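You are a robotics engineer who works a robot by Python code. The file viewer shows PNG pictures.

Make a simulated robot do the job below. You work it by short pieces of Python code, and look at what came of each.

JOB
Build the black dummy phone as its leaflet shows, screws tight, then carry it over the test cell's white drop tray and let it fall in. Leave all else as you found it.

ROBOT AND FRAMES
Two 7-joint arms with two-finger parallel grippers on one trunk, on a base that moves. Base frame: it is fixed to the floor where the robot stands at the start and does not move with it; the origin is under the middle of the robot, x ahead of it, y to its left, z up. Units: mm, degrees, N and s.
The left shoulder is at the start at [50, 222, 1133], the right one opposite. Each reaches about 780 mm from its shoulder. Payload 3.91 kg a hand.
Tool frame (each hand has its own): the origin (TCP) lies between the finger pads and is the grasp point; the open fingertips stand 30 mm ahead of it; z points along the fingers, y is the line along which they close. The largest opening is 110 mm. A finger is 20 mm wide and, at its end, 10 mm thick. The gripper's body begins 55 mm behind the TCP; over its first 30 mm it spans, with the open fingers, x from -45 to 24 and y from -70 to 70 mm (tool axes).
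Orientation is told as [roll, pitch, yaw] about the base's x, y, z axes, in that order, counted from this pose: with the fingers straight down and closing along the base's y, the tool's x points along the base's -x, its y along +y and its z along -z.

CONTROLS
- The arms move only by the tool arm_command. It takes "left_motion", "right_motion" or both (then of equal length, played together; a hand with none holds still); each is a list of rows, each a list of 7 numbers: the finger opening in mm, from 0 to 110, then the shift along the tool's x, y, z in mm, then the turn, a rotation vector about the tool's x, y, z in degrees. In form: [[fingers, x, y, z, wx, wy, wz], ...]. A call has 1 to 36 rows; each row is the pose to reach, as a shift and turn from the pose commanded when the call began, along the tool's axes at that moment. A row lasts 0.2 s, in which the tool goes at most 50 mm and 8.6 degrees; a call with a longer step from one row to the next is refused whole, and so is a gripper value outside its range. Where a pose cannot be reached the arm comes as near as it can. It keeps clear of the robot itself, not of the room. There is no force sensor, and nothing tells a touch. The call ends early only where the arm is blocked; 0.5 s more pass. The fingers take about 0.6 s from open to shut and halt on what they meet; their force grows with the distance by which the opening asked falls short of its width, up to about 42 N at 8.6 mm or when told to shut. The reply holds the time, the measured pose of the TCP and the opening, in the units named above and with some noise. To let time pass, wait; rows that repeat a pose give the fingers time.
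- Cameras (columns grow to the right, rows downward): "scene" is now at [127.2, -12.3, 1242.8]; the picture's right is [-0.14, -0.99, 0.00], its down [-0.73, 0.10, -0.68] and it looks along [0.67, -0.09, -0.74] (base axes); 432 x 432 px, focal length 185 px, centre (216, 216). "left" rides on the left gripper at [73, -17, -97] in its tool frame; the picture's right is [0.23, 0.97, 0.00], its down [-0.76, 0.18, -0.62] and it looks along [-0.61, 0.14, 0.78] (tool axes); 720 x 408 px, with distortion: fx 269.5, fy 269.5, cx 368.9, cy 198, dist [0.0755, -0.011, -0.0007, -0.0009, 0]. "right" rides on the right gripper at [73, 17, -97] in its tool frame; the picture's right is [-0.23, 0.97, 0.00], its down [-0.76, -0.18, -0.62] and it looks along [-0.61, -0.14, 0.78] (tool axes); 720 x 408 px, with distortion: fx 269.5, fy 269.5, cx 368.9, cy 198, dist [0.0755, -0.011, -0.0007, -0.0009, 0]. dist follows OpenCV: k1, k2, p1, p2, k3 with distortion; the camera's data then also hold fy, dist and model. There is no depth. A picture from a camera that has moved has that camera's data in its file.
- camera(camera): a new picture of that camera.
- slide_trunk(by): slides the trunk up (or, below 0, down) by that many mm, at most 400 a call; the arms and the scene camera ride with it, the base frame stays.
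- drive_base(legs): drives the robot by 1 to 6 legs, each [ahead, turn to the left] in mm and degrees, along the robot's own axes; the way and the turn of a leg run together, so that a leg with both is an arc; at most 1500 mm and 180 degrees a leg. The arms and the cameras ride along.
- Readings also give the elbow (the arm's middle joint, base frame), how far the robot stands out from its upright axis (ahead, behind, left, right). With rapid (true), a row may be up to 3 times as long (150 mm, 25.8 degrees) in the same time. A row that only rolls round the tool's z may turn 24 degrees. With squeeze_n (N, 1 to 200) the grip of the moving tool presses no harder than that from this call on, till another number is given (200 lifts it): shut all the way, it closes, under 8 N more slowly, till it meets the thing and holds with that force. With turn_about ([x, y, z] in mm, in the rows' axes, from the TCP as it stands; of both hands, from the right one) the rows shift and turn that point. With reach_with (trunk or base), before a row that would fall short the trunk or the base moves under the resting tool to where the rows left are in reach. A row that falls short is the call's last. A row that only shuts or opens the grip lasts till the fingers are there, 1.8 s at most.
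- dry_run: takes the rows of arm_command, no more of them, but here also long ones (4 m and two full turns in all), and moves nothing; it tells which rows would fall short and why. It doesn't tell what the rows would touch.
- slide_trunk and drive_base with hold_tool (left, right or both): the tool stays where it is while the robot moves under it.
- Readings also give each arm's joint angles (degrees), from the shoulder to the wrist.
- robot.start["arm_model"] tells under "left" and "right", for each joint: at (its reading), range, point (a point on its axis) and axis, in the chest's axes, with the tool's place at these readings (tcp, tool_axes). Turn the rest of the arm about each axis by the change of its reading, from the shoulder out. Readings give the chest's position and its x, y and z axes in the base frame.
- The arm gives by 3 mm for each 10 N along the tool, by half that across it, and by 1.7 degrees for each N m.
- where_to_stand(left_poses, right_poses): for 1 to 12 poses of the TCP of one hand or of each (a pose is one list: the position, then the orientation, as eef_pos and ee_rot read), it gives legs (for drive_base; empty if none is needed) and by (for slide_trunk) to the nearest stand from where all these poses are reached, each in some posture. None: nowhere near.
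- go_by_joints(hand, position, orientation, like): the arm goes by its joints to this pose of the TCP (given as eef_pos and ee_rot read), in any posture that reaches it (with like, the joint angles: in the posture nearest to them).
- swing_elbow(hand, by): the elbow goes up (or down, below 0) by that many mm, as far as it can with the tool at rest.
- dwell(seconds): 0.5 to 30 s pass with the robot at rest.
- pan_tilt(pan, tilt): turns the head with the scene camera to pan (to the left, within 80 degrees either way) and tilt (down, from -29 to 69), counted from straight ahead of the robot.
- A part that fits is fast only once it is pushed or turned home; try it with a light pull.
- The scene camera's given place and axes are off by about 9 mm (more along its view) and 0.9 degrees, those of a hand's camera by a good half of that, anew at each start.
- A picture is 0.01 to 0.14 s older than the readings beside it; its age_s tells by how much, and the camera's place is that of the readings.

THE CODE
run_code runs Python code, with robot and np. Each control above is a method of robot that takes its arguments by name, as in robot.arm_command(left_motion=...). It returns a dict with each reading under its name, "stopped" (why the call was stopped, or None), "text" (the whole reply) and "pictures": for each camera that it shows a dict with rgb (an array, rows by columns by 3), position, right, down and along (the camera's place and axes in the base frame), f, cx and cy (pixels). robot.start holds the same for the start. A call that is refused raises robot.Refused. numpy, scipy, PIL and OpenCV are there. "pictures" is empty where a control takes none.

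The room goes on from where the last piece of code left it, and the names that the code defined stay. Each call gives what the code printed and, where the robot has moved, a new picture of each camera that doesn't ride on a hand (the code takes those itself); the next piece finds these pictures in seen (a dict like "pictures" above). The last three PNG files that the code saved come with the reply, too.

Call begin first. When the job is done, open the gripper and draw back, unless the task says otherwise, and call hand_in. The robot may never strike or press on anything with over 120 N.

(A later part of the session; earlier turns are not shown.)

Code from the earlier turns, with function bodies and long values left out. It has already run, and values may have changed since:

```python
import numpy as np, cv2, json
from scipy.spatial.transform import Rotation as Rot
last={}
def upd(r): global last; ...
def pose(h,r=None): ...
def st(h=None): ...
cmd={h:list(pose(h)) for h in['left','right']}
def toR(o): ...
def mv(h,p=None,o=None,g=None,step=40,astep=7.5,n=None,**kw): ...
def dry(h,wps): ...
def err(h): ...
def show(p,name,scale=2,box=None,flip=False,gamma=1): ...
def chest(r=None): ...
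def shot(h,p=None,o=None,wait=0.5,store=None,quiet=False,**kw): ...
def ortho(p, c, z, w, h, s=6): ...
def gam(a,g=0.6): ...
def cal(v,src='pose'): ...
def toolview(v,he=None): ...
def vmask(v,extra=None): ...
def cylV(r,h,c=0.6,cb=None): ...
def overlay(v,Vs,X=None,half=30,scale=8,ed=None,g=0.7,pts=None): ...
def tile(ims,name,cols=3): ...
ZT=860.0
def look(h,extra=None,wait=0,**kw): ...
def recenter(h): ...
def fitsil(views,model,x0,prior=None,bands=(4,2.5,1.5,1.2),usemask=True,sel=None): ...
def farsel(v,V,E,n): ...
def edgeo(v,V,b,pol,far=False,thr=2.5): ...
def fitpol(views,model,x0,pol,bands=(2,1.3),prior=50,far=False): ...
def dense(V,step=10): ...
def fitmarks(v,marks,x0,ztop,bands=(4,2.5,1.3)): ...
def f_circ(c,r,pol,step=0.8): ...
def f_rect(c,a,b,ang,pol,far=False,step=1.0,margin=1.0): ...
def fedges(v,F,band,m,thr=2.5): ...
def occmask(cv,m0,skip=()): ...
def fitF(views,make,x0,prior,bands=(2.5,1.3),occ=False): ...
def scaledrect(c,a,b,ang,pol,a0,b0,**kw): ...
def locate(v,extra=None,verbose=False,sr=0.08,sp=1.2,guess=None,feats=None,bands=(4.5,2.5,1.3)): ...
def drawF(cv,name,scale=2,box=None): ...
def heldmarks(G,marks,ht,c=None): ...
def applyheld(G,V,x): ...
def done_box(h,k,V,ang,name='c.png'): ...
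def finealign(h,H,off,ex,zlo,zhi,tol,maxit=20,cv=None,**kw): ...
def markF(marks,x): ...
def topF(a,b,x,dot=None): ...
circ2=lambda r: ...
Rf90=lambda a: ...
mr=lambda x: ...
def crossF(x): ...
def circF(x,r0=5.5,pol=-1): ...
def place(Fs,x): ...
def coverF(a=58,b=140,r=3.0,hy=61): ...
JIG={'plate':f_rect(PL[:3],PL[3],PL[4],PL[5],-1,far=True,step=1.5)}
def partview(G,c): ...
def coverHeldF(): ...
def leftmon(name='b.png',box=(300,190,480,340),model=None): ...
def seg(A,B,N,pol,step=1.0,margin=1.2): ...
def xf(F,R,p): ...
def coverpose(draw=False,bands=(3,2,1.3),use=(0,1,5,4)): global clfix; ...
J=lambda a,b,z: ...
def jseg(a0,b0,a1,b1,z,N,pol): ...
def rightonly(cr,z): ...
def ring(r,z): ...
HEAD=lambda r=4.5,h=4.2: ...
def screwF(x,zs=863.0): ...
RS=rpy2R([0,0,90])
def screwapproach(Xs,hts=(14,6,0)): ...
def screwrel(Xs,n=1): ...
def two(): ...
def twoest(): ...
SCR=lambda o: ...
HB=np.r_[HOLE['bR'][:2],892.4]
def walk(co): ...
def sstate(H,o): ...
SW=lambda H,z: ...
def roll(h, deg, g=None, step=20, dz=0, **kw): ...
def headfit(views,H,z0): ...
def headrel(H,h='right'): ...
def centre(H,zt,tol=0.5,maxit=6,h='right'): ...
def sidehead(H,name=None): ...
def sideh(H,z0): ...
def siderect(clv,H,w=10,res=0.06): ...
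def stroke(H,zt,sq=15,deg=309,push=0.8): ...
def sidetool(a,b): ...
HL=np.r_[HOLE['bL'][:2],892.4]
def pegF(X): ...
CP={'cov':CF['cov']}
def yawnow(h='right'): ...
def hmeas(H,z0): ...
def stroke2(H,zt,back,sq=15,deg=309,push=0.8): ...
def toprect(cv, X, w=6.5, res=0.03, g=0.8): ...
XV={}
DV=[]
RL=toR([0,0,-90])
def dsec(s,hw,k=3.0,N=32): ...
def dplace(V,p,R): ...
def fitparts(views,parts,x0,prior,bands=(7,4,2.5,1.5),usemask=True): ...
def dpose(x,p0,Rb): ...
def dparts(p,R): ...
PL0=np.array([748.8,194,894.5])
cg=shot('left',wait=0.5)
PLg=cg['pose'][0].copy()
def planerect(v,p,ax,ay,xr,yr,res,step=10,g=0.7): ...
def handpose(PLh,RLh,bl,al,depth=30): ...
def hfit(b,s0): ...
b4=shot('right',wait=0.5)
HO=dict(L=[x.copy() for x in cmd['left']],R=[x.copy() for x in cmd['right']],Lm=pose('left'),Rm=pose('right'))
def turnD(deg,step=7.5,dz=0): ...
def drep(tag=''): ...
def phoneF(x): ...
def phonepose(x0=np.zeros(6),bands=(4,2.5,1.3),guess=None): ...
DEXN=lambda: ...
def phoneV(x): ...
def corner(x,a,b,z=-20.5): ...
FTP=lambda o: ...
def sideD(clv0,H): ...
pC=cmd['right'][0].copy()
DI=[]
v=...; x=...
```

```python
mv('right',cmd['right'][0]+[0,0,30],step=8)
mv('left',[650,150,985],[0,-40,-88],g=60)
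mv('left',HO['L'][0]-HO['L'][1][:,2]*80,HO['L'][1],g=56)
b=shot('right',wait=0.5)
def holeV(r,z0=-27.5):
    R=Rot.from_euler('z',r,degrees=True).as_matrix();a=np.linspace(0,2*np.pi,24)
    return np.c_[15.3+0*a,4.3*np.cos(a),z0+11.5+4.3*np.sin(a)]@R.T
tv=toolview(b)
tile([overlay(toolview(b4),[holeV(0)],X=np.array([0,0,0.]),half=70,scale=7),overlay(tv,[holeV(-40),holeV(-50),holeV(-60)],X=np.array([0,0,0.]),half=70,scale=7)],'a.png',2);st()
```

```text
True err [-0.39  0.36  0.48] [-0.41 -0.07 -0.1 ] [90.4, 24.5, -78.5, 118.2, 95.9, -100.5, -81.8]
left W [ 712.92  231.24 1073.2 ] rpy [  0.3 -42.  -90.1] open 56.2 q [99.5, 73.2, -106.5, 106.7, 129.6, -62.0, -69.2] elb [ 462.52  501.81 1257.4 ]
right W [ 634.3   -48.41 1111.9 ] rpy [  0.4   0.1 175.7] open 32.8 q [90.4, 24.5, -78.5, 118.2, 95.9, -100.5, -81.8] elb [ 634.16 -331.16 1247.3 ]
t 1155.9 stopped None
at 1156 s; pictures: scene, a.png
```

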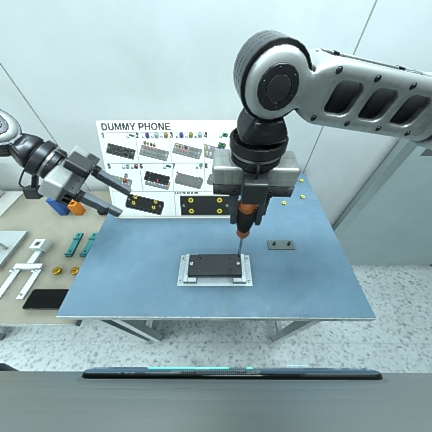

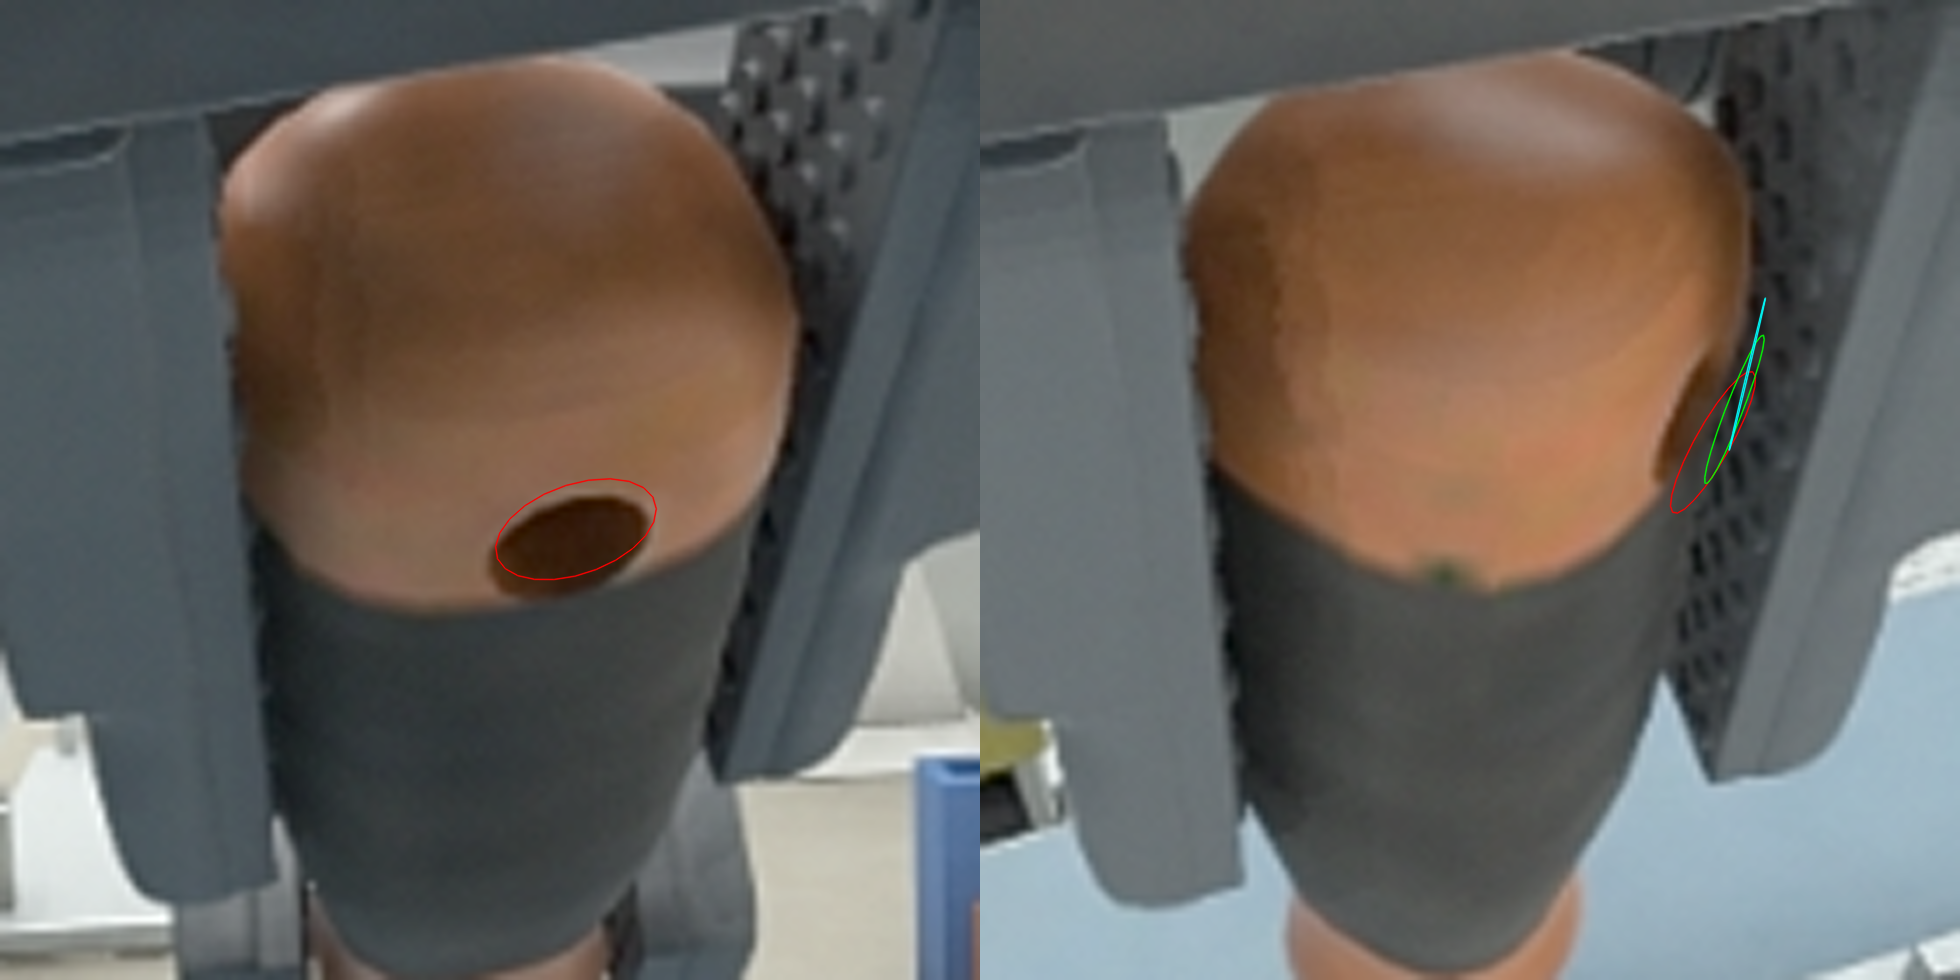

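```python
Rh=HO['Rm'][1]@Rot.from_euler('z',42,degrees=True).as_matrix();ph=HO['Rm'][0]
wp=[([690,20,1135],[0,-10,100]),(ph-Rh[:,2]*70,Rh),(ph,Rh)]
t=dry('right',wp);print(t);assert 'every row' in t
for p_,o_ in wp: mv('right',p_,o_,step=25,astep=6)
recenter('right');mv('right',ph,Rh)
pl,Rl=HO['Lm']
mv('left',pl-Rl[:,2]*45,Rl,step=20);recenter('left');mv('left',pl-Rl[:,2]*22,Rl,step=10);c1=shot('left',wait=0.5)
mv('left',pl,Rl,step=8);c2=shot('left',wait=0.5)
tile([overlay(toolview(k),[],X=np.array([5,0,20.]),half=120,scale=2.6) for k in(c2,cg)],'a.png',2);st()
```

```text
every row is in reach
right recenter [-0.39 -3.47 -2.7 ] [-0.14 -0.15 -0.11]
left recenter [-1.43  2.71 -1.44] [-0.   -0.15  0.03]
True err [ 1.03 -1.07  2.25] [-0.   -0.15  0.03] [95.2, 66.6, -110.0, 108.2, 126.7, -51.0, -66.9]
True err [ 0.13 -0.91  3.3 ] [-0.   -0.15  0.03] [93.0, 64.1, -110.4, 108.3, 125.2, -47.6, -65.7]
left W [ 715.37  172.66 1016.4 ] rpy [  0.3 -42.  -90.1] open 56.2 q [93.0, 64.1, -110.4, 108.3, 125.2, -47.6, -65.7] elb [ 506.5   477.72 1243.1 ]
right W [ 715.34  119.77 1042.5 ] rpy [ 27.7 -37.1  47.7] open 32.8 q [69.3, 16.4, -78.1, 97.1, 81.2, -53.8, 17.0] elb [ 625.14 -290.72 1144.9 ]
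t 1168.3 stopped None
at 1168 s; pictures: scene, a.png
```

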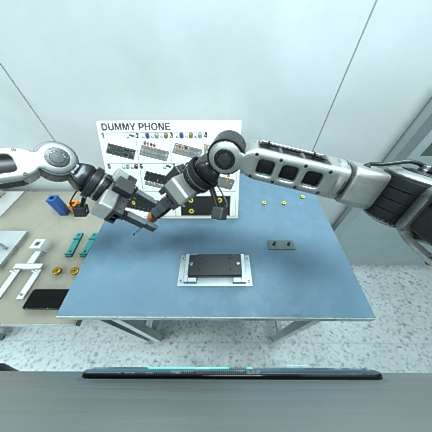

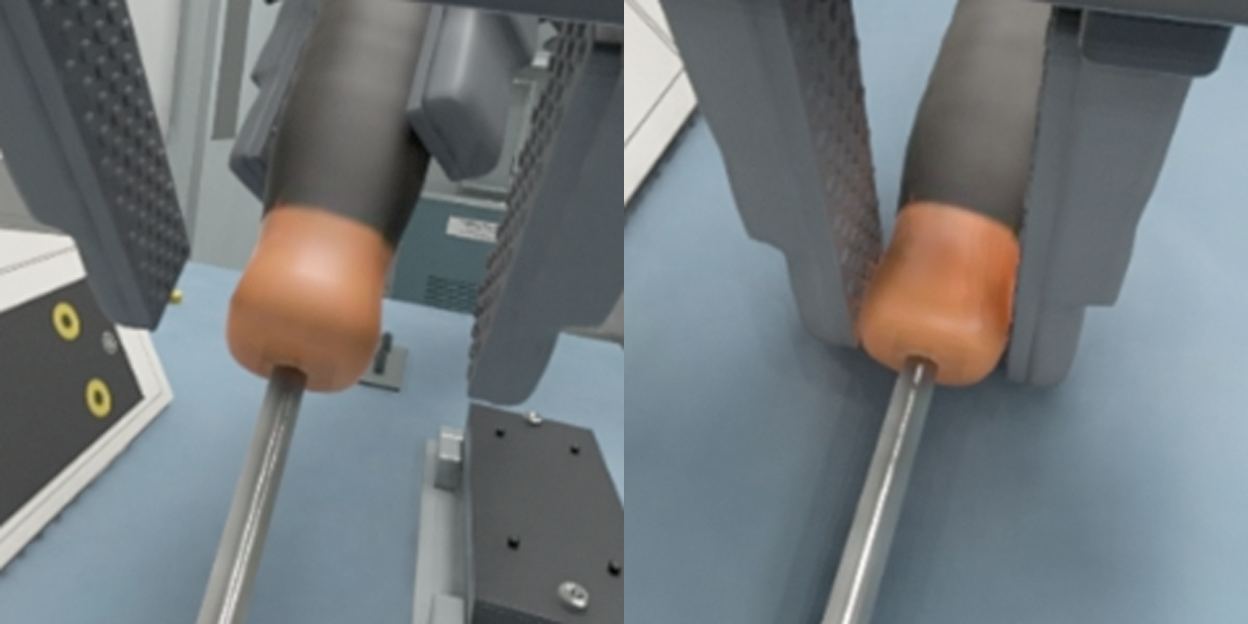

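```python
mv('left',g=32,n=2,squeeze_n=15);mv('left',g=0,n=6,squeeze_n=15);print(last['left_opening'])
mv('left',g=0,n=3,squeeze_n=200);print(last['left_opening']);assert 24<last['left_opening']<29
mv('right',g=38,n=2);mv('right',g=56,n=2)
mv('right',cmd['right'][0]-cmd['right'][1][:,2]*85,step=20);print(last['left_opening'])
mv('right',[690,-60,1080],[0,-20,60])
t=dry('left',[([740,194,985],RL),(PL0+[0,0,10],RL)]);print(t);assert 'every row' in t
mv('left',[740,194,985],RL,astep=5);mv('left',PLg+[0,0,22],RL,step=20);recenter('left');mv('left',PLg+[0,0,7],RL,step=6);c=shot('left',wait=0.5)
tile([overlay(toolview(k),[],X=np.array([5,0,20.]),half=120,scale=2.6) for k in(c,cg)],'a.png',2);print(PLg,c['pose'][0])
```

```text
26.9
26.3
26.3
every row is in reach
left recenter [ 1.65 -0.12  3.4 ] [-0.2 -0.3  0.2]
True err [-1.68 -2.03  0.1 ] [-0.2 -0.3  0.2] [93.9, 38.3, -124.1, 97.4, 88.6, -57.9, -30.7]
[749.31 193.11 893.4 ] [747.63 191.08 900.5 ]
at 1183 s; pictures: scene, a.png
```

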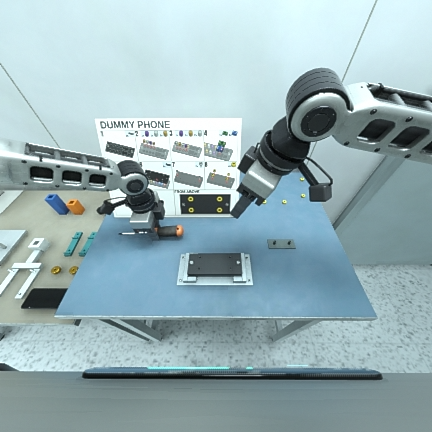

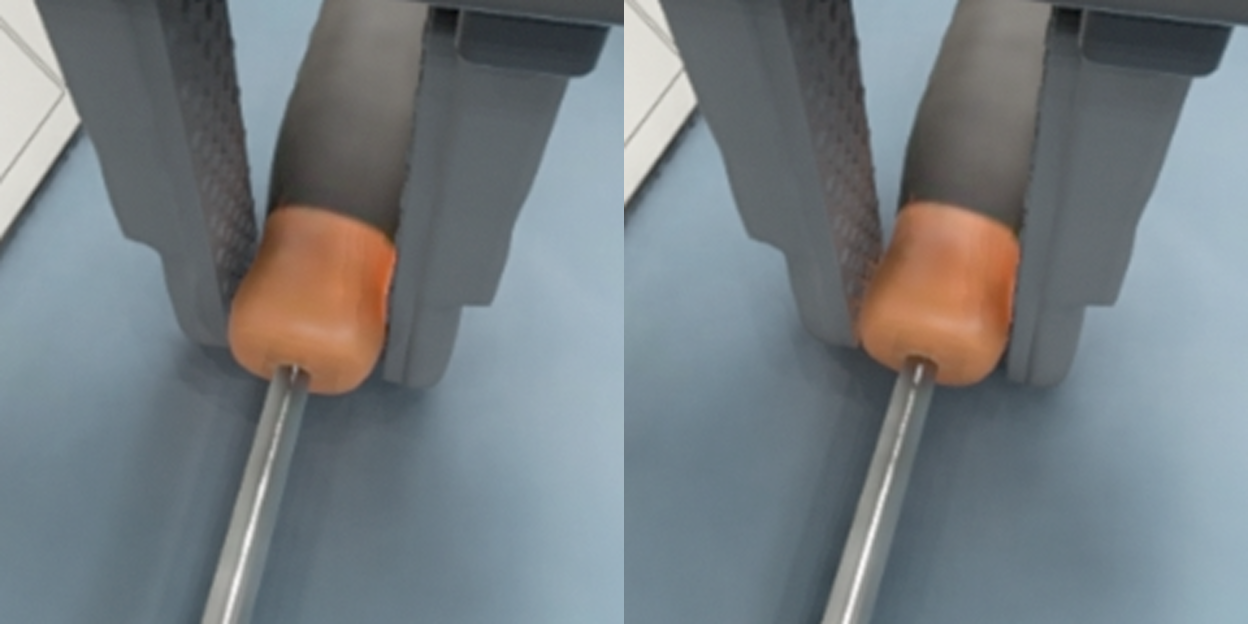

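```python
mv('left',cmd['left'][0]+[1.2,1,-8.3],RL,step=2);print(err('left'))
for g in(27,30,36,50): mv('left',g=g,n=2)
mv('left',cmd['left'][0]+[0,0,30],step=10);mv('left',[785,200,950],[0,0,0],g=110);c=shot('left',wait=0.5)
tile([gam(ortho(cal(v),(748,200),874,230,60,5),0.7) for v in(DV[2],c)],'a.png',1)
```

```text
(array([-1.3 , -1.57, -0.6 ]), array([ 0. , -0.4,  0.4]))
True err [-1.54  2.09  0.5 ] [-0.3 -0.1  0.1] [98.0, 37.9, -121.4, 91.3, 96.5, -63.3, 50.5]
at 1192 s; pictures: scene, a.png
```

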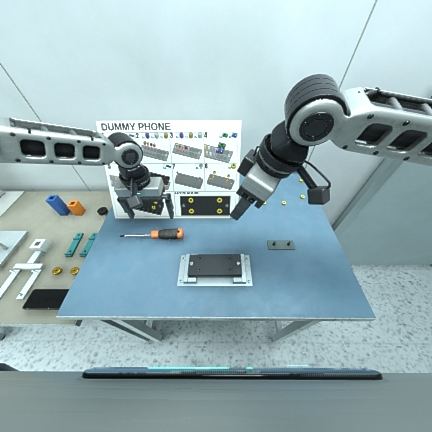

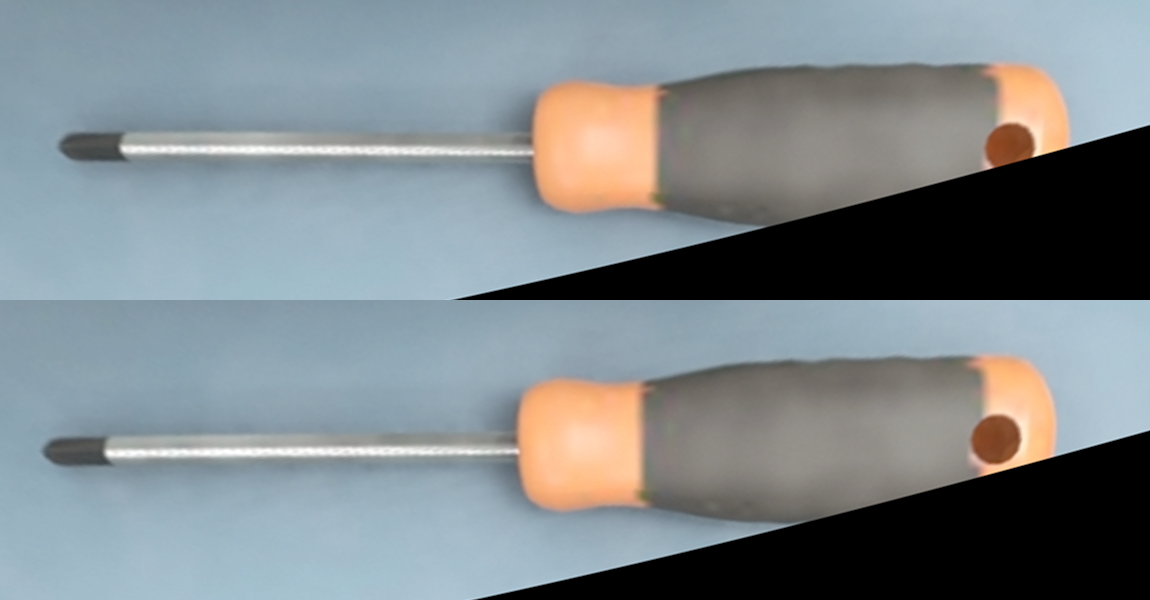

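```python
mv('left',[700,210,990],[0,-15,-50]);mv('left',[650,190,955],[0,-38,-82])
RN=toR([0,0,-90.6])
t=dry('right',[([640,-40,1000],[0,0,0]),([636,-20,960],RN),([636,5,915],RN)]);print(t);assert 'every row' in t
mv('right',[640,-40,1000],[0,0,0],g=84);mv('right',[636,-30,965],RN);recenter('right')
DEXN=lambda:None
x,v,w=phonepose(x,bands=(6,4,2.5,1.3))
for a_,b_ in((29,70),(-29,70),(29,-70),(-29,-70)): print(a_,b_,corner(x,a_,b_))
tile([overlay(w,[phoneV(x)],half=150,scale=3),overlay(v,[phoneV(x)],half=75,scale=6)],'a.png',2)
```

```text
every row is in reach
right recenter [0.64 2.93 1.5 ] [-0.2 -0.1  0.1]
phone [-0.4  -0.29  2.17 -1.55  0.07 -0.16] 357 427 [0.03 0.08 0.06 0.09 0.15 0.03] jig 149 168 210 250
29 70 [-0.22 -0.96  0.25]
-29 70 [-0.22 -0.79  0.31]
29 -70 [-0.61 -0.91  4.04]
-29 -70 [-0.61 -0.74  4.1 ]
at 1201 s; pictures: scene, a.png
```

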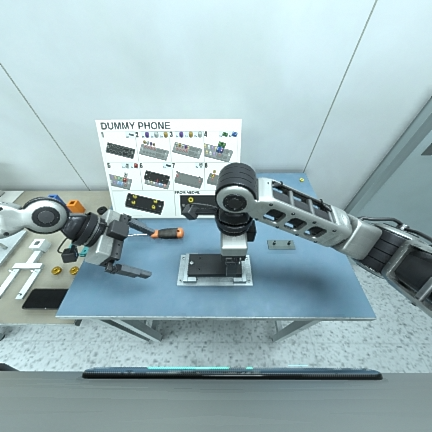

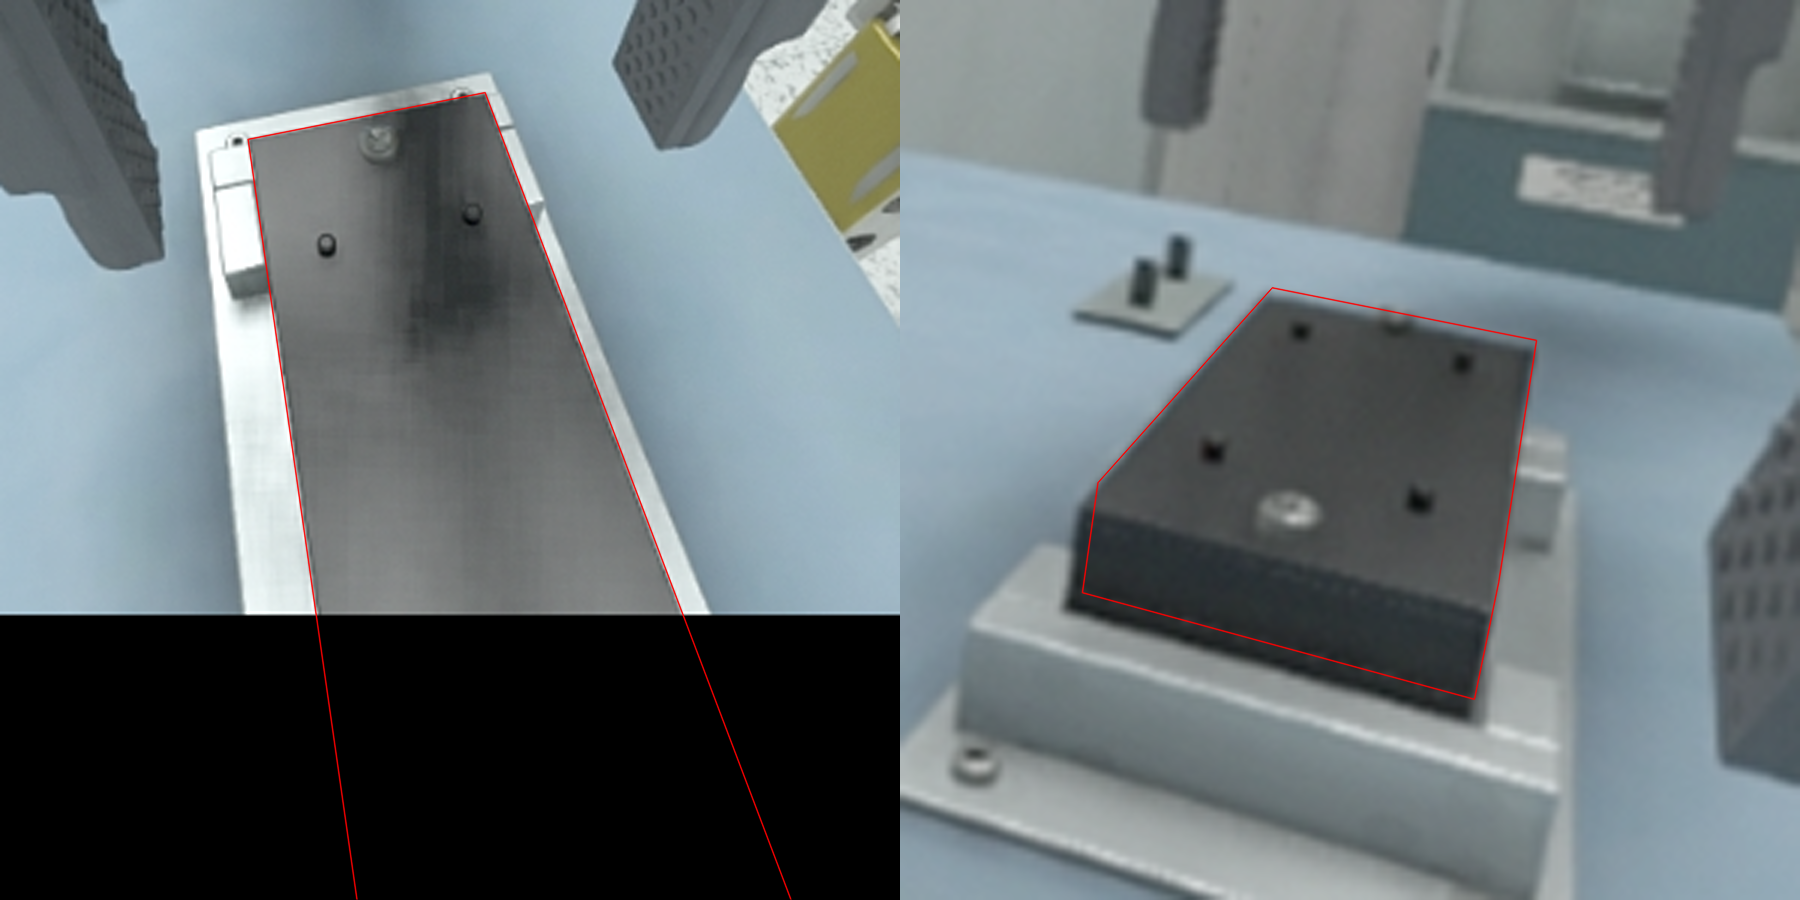

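```python
def sideph():
    cl=shot('left',wait=0,quiet=True);return show(cl,'c.png',4,box=(270,110,420,230),flip=True,gamma=0.7)
mv('right',[635.5,-76,940],RN,g=20);mv('right',[635.5,-76,914.5],RN,step=8)
cv=look('right',feats=JIG,verbose=True,wait=0.5);ims=[sideph()]
dy=-70.3-cv['tool'][0][1];print(dy)
p0=cmd['right'][0].copy()
for d in(dy,dy+1.0,dy+2.0):
    mv('right',p0+[0,d,0],step=1.5);ims.append(sideph());cv=look('right',feats=JIG,verbose=True)
tile(ims,'a.png',2)
```

```text
loc [634.06 -75.14 919.53] [  0.2   -0.2  -90.49] vs meas [ 0.1   2.09  3.43 -0.    0.    0.11] n 80 66 med 0.11 sd [0.1  0.23 0.39] {'plate': 65, 'sBR': 15}
4.837422245077761
loc [635.23 -74.14 916.03] [  0.22   0.75 -90.31] vs meas [-0.14 -0.24 -0.97  0.95 -0.03  0.29] n 123 103 med 0.12 sd [0.1  0.28 0.14] {'plate': 112, 'sBR': 11}
loc [635.56 -78.13 912.12] [  0.21   4.24 -89.83] vs meas [-0.44 -5.64 -3.98  4.44 -0.03  0.77] n 106 61 med 0.24 sd [0.11 0.33 0.2 ] {'plate': 100, 'sBR': 6}
loc [635.22 -71.58 914.68] [  0.2    0.67 -90.33] vs meas [-1.19 -0.54 -1.22  0.97 -0.01  0.27] n 124 106 med 0.12 sd [0.09 0.27 0.13] {'plate': 117, 'sBR': 7}
at 1206 s; pictures: scene, c.png, a.png
```

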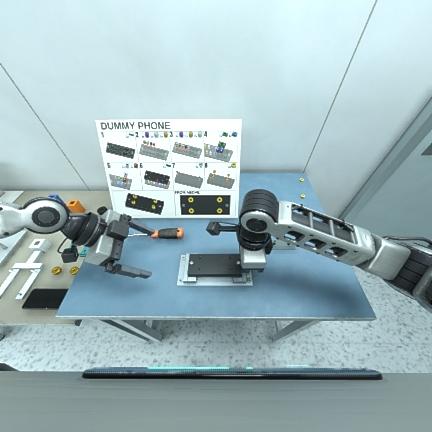

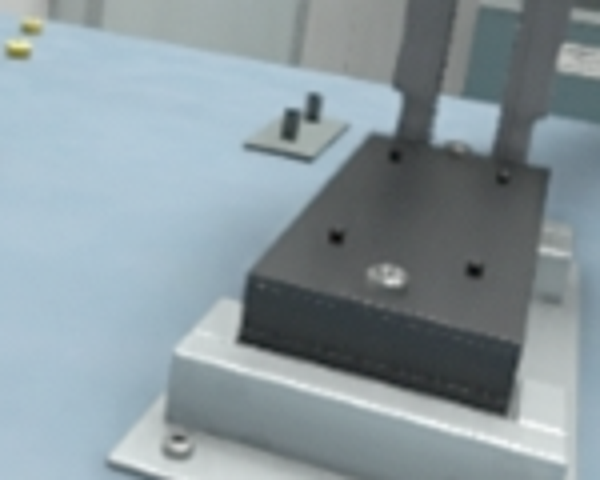

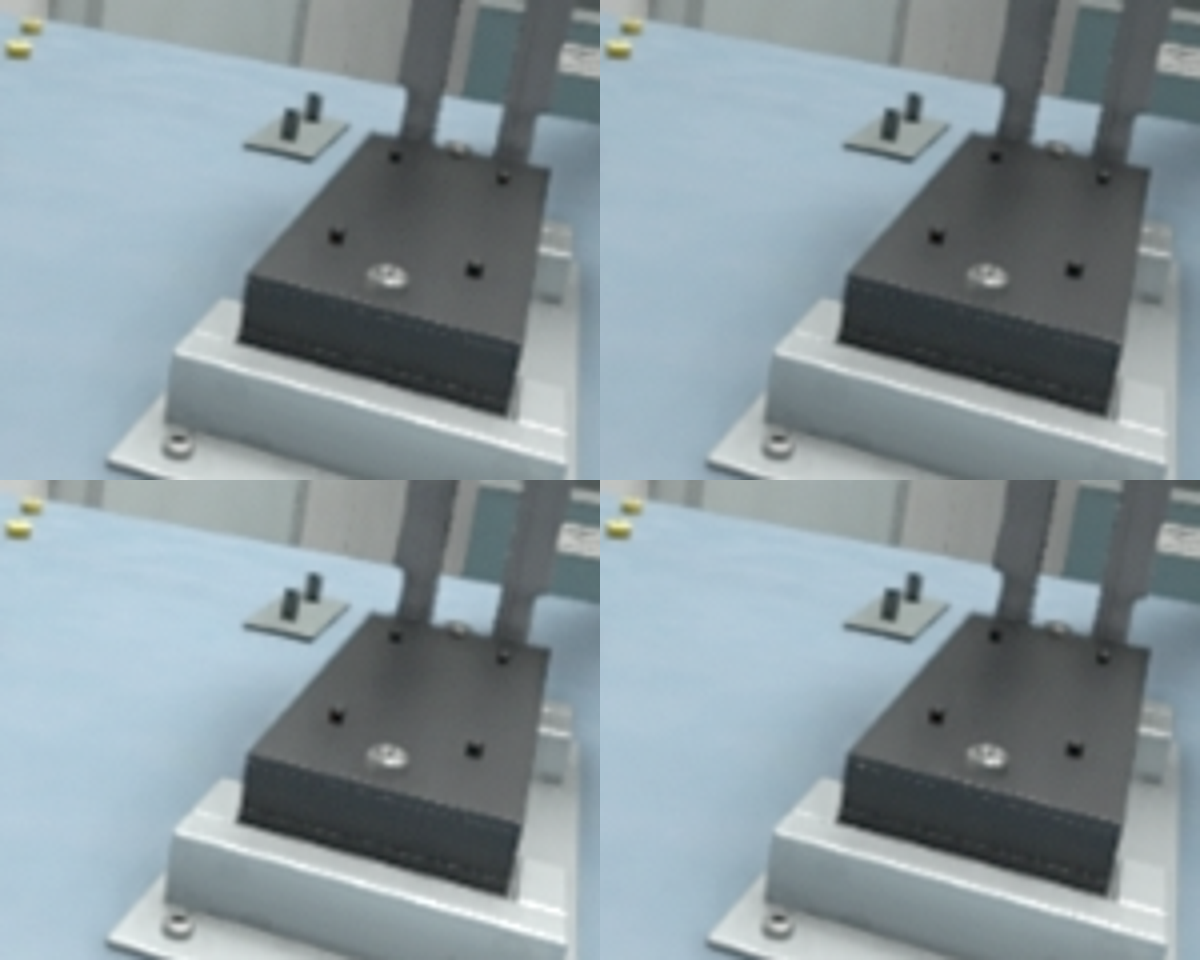

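```python
vL=v
def farend():
    c=shot('left',wait=0,quiet=True);q=dict(vL);q['rgb']=c['rgb']
    for k in('g32','f32'): q.pop(k,None)
    xx,inf=fitF([q],phoneF,[-0.4,0,1,-1,0,0],[1,1,3,3,3,1],bands=(4,2.5,1.3));print('  phone',xx,inf['inl'],inf['n'],'tcp',pose('right')[0],err('right')[0]);return xx
farend();ims=[]
for k in range(3):
    mv('right',cmd['right'][0]+[0,1.0,0]);xx=farend();ims.append(sideph())
mv('right',cmd['right'][0]+[0,-5,0],step=2);xx=farend();ims.append(sideph())
tile(ims,'a.png',2)
```

```text
phone [-0.31  7.46  2.02 -1.85 -0.28 -0.12] 254 271 tcp [636.42 -71.04 915.9 ] [ 0.92 -1.88  1.4 ]
  phone [-0.31  7.98  2.02 -1.82 -0.27 -0.1 ] 255 271 tcp [634.61 -70.23 914.3 ] [-0.89 -2.07 -0.2 ]
  phone [-0.27  7.36 -0.16 -0.15 -0.28  0.03] 260 273 tcp [634.99 -68.7  914.8 ] [-0.51 -1.53  0.3 ]
  phone [-0.26  8.03 -0.09 -0.18 -0.23  0.07] 261 273 tcp [635.01 -68.47 914.9 ] [-0.49 -2.31  0.4 ]
  phone [-0.43  7.46 -0.13 -0.15 -0.28 -0.07] 257 273 tcp [635.7  -71.96 914.8 ] [ 0.2 -0.8  0.3]
at 1208 s; pictures: scene, c.png, a.png
```

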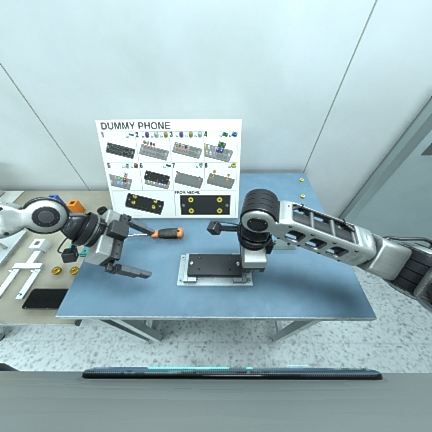

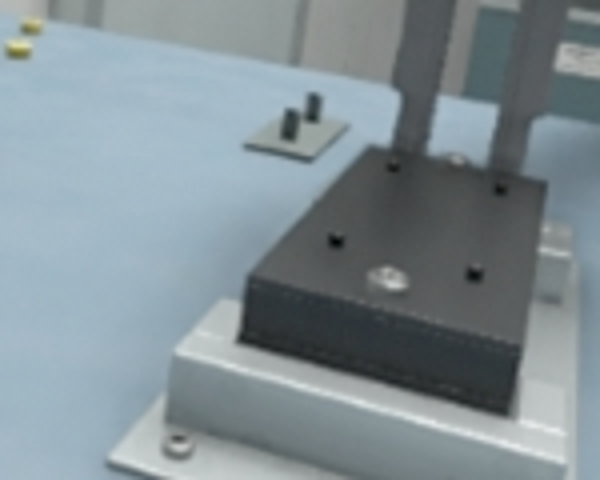

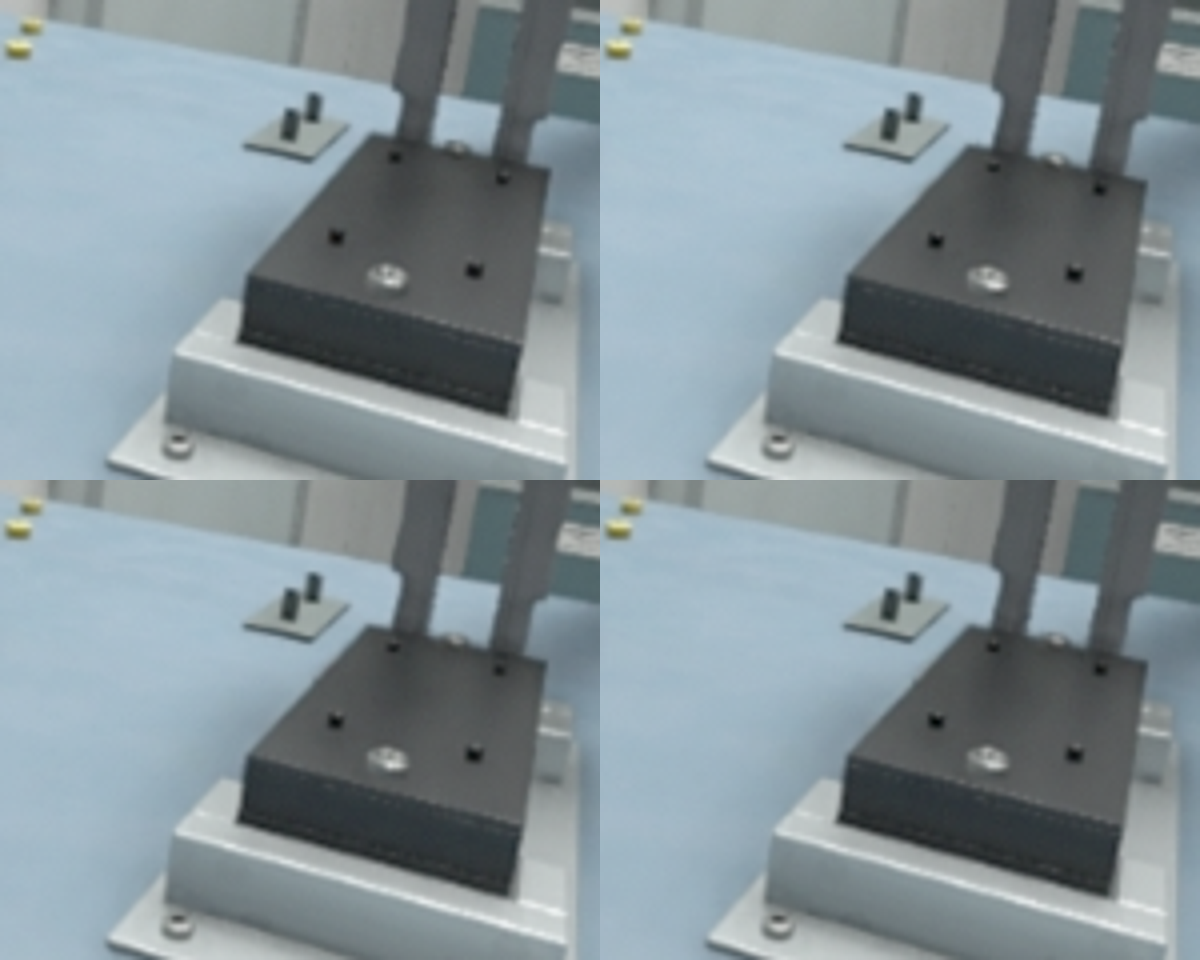

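```python
mv('right',cmd['right'][0]+[0,0,40],step=12,g=10)
mv('right',[HB[0]+22,HB[1]-52,935],RN);cv=look('right',feats=CP,wait=0.5,verbose=True);XV['R1']=cv
mv('right',[HL[0]+22,HL[1]-52,937],RN);cv=look('right',feats=CP,wait=0.5,verbose=True);XV['L1']=cv
tile([toprect(XV[k],H_+[0,0,6.5],res=0.04) for k,H_ in(('L0',HL),('L1',HL),('R0',HB),('R1',HB))],'a.png',4)
```

```text
loc [ 658.33 -103.19  935.68] [  0.2   -0.2  -90.31] vs meas [ 0.28 -0.16 -0.12 -0.    0.    0.19] n 58 58 med 0.07 sd [0.59 0.2  1.07] {'cov': 58}
loc [660.48  20.5  939.62] [  0.19  -0.18 -90.2 ] vs meas [-0.4   1.17  0.52  0.02  0.01  0.3 ] n 77 70 med 0.06 sd [0.13 0.11 0.26] {'cov': 54, 'pLF': 11, 'pLN': 12}
at 1213 s; pictures: scene, a.png
```

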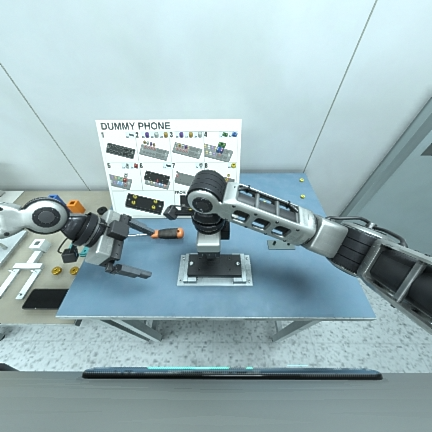

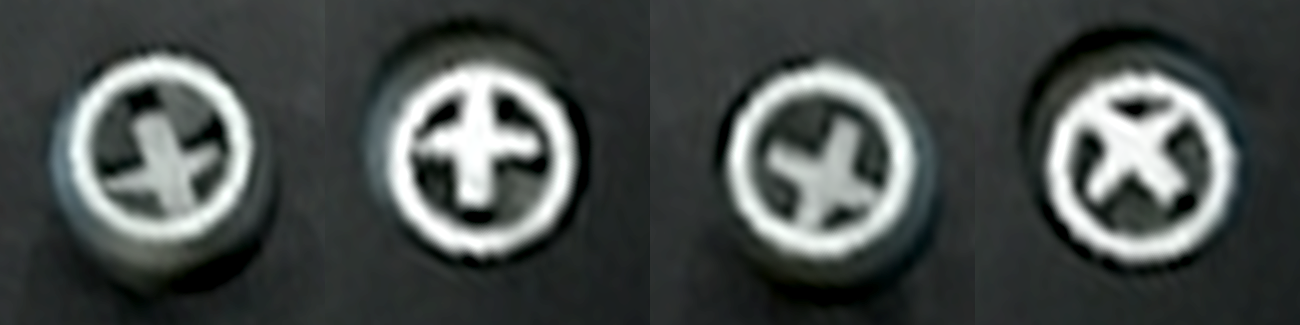

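```python
MK=[np.array(p) for p in[(889.7,-170.5),(888.1,-241.9),(918.9,-318.7),(1014.3,-342.7)]]
for m in MK[:3]: print(dry('right',[([720,-140,970],[0,0,0]),([800,-200,960],RS),([m[0],m[1],930],RS),([m[0],m[1],892],RS)]))
mv('right',[660,0,975],RN);mv('right',[720,-140,970],[0,0,0],g=32);mv('right',[800,-200,960],RS)
MV=[]
shot('right',[MK[0][0],MK[0][1]-25,935],RS,store=MV)
shot('right',[MK[0][0]-45,MK[0][1]-30,915],[0,-25,45],store=MV)
for i,v in enumerate(MV): show(v,'ab'[i]+'.png',2,flip=True,gamma=0.7)
```

```text
right hand would fall short: row 13, 14, 15, 16 (row 13: joint 6, 7 at its end (1 is at the shoulder); short by 5.0 mm and 127.0 degrees; another posture of the arm reaches the last pose; with reach_with the robot looks for a place from which the rows are in reach)
right hand would fall short: row 13, 14, 15, 16 (row 13: joint 6, 7 at its end (1 is at the shoulder); short by 5.0 mm and 127.0 degrees; another posture of the arm reaches the last pose; with reach_with the robot looks for a place from which the rows are in reach)
right hand would fall short: row 13, 14, 15, 16, 17 (row 13: joint 6, 7 at its end (1 is at the shoulder); short by 5.0 mm and 127.0 degrees; the last pose is in reach with the trunk moved by -50.0 mm; with reach_with the robot looks for a place from which the rows are in reach)
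True err [-3.22  2.22  1.6 ] [-0.2  0.1 -0. ] [74.3, 21.5, -81.5, 51.4, 76.8, -83.1, -60.8]
True err [-0.46  0.09  2.5 ] [-0.33 -0.05  0.17] [59.0, 44.3, -72.4, 85.0, 71.9, -58.8, -8.1]
at 1223 s; pictures: scene, a.png, b.png
```

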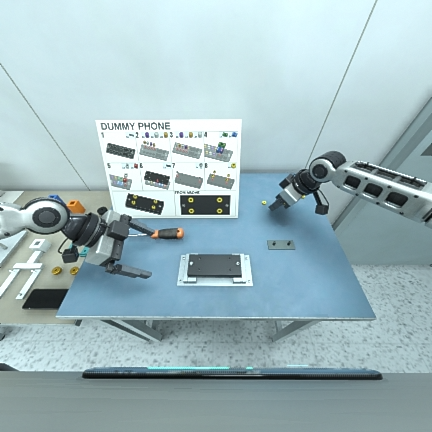

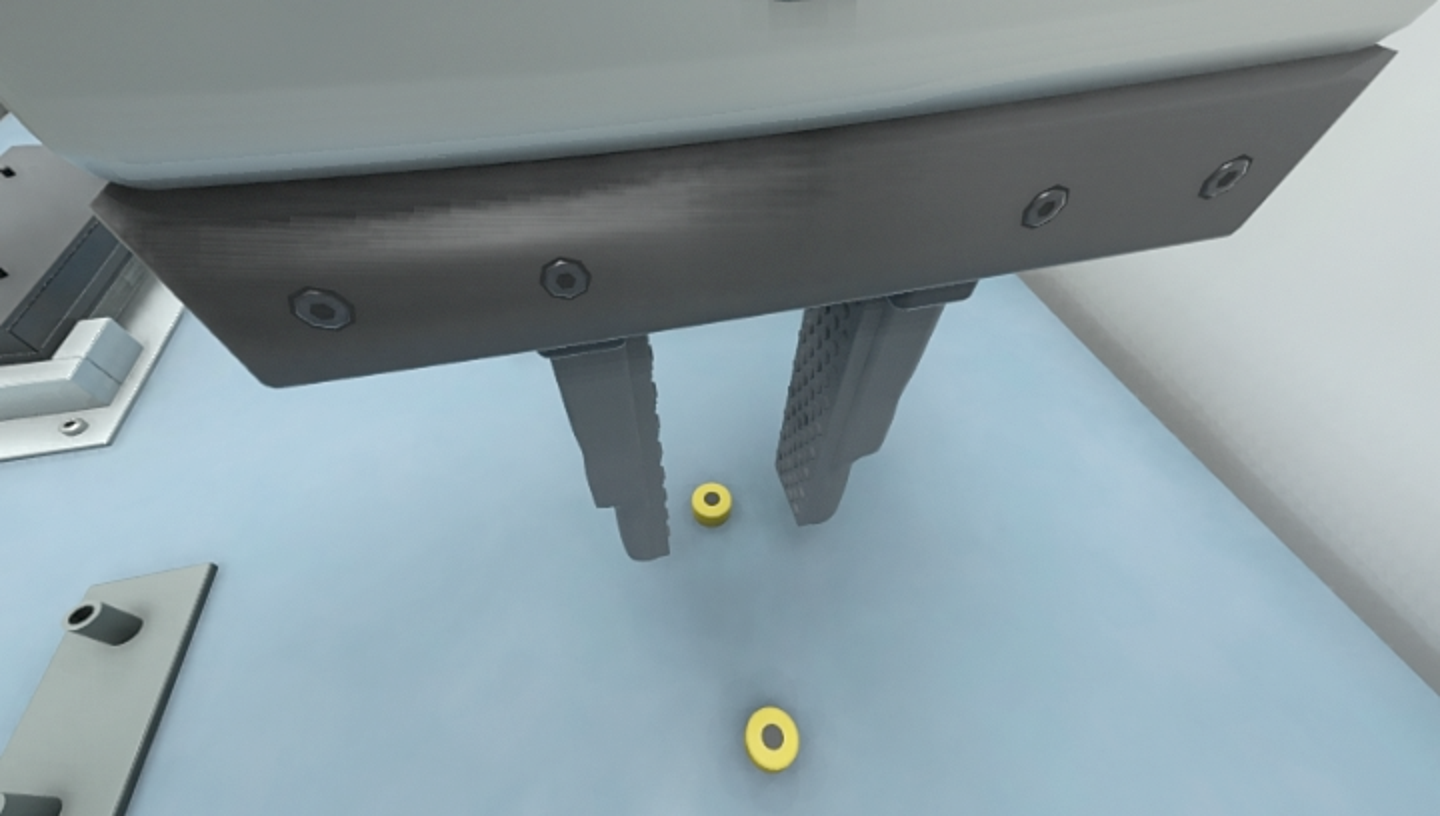

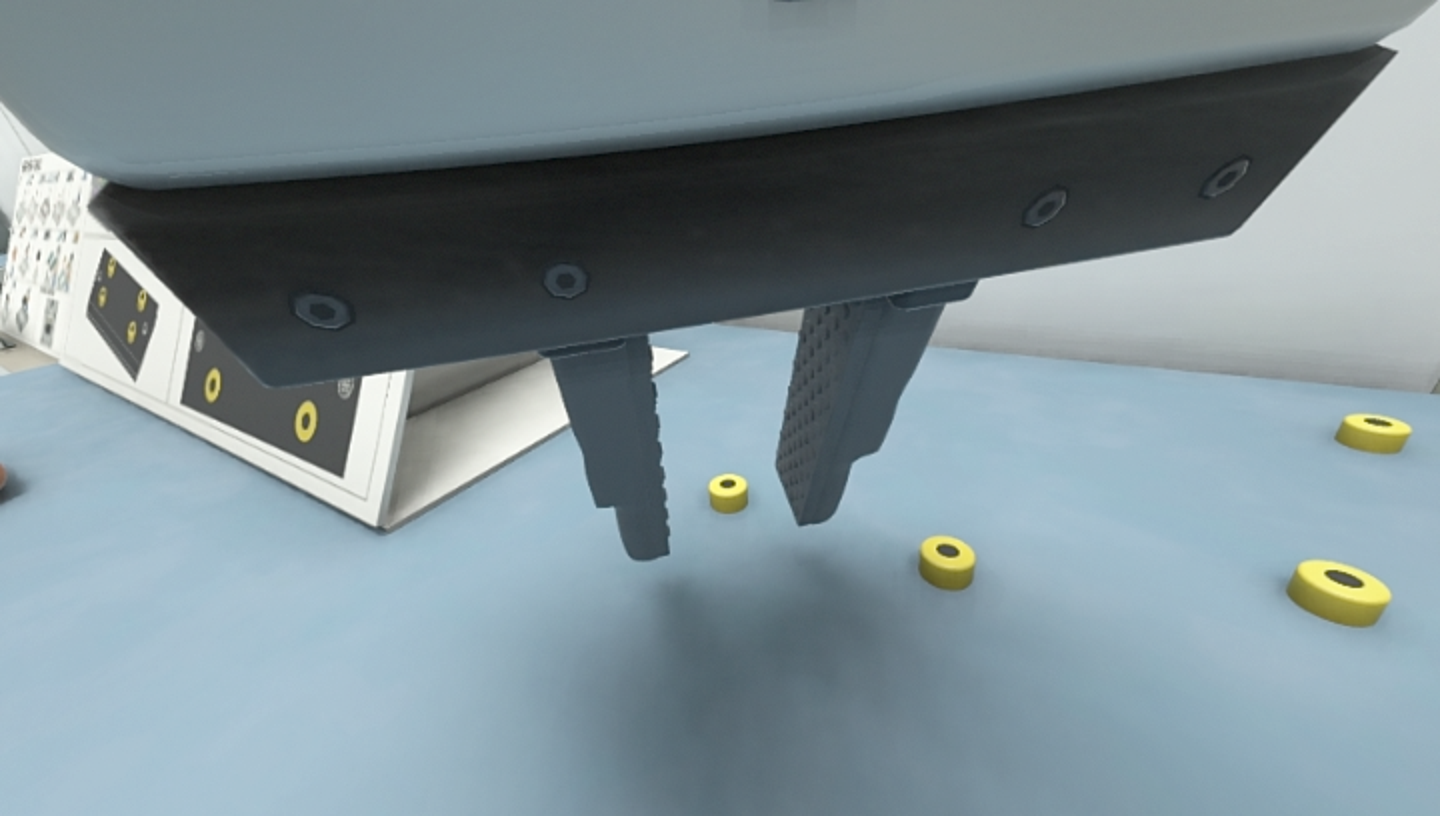

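```python
vs=[cal(v) for v in MV]
for v in vs: v['mask']=vmask(v)
for i in(0,1):
    x,inf=fitsil(vs,lambda x:cylV(x[2],x[3],0.7)+[x[0],x[1],x[4]],[MK[i][0],MK[i][1],7.2,8,ZT],prior=[3,3,1,2,1],bands=(5,3,2,1.3));print(x,inf['inl'],inf['n'],inf['sd'])
    if i==0: xm=x
tile([overlay(v,[cylV(xm[2],xm[3],0.7)+[xm[0],xm[1],xm[4]]],half=20,scale=14) for v in vs],'a.png',2)
for m in MK[:3]: print(dry('right',[([840,-200,950],RS),([m[0],m[1],930],RS),([m[0],m[1],892],RS)]))
print(chest()[0])
```

```text
[ 889.25 -169.09    6.79    6.08  860.69] 82 100 [0.07 0.07 0.05 0.15 0.11]
[ 888.26 -240.04    6.72    5.94  859.98] 114 153 [0.05 0.03 0.03 0.14 0.09]
every row is in reach
every row is in reach
right hand would fall short: row 8 (row 8: joint 4 at its end (1 is at the shoulder); short by 19.0 mm and 0.0 degrees; the last pose is in reach with the trunk moved by -50.0 mm; with reach_with the robot looks for a place from which the rows are in reach)
[ 307.18   -1.3  1241.5 ]
at 1223 s; pictures: scene, a.png
```

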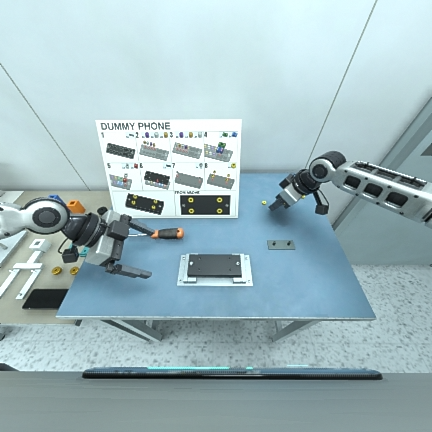

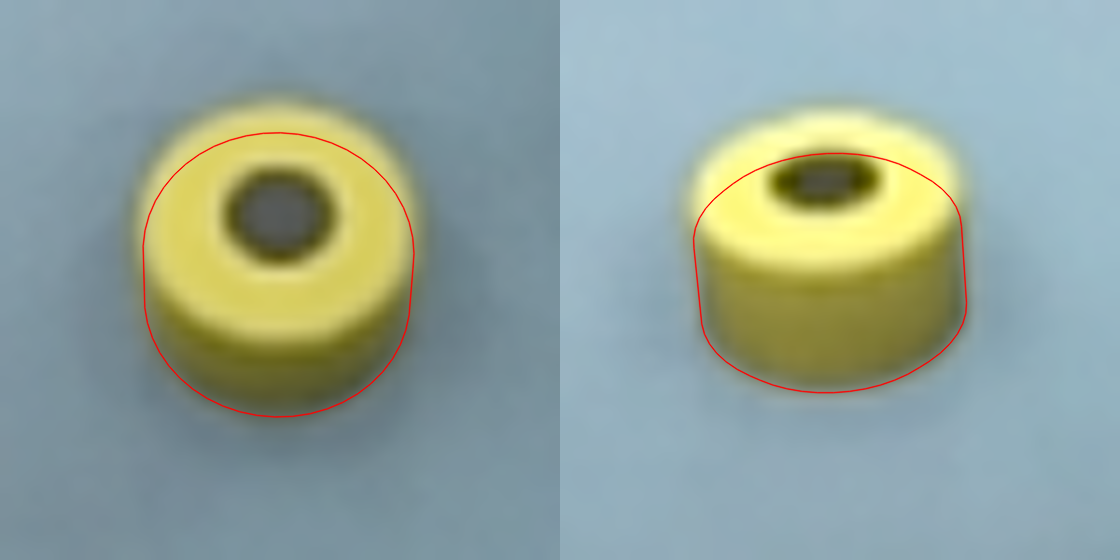

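```python
for i in(0,1):
    x,inf=fitsil(vs,lambda x:cylV(x[2],x[3],0.7)+[x[0],x[1],x[4]],[[889.3,888.3][i],[-169.1,-240][i],7.0,8.8,ZT+0.3],prior=[3,3,1,2,1],bands=(2,1.5,1.2));print(x,inf['inl'],inf['n'],inf['sd'])
    if i==0: xm=x
tile([overlay(v,[cylV(xm[2],xm[3],0.7)+[xm[0],xm[1],xm[4]],ring(2.85,xm[3])+[xm[0],xm[1],xm[4]]],half=20,scale=14) for v in vs],'a.png',2)
```

```text
[ 889.2  -169.12    6.74    8.65  860.67] 119 126 [0.05 0.05 0.04 0.13 0.09]
[ 887.73 -240.43    6.62    9.    860.32] 139 170 [0.05 0.03 0.03 0.1  0.08]
at 1223 s; pictures: a.png
```

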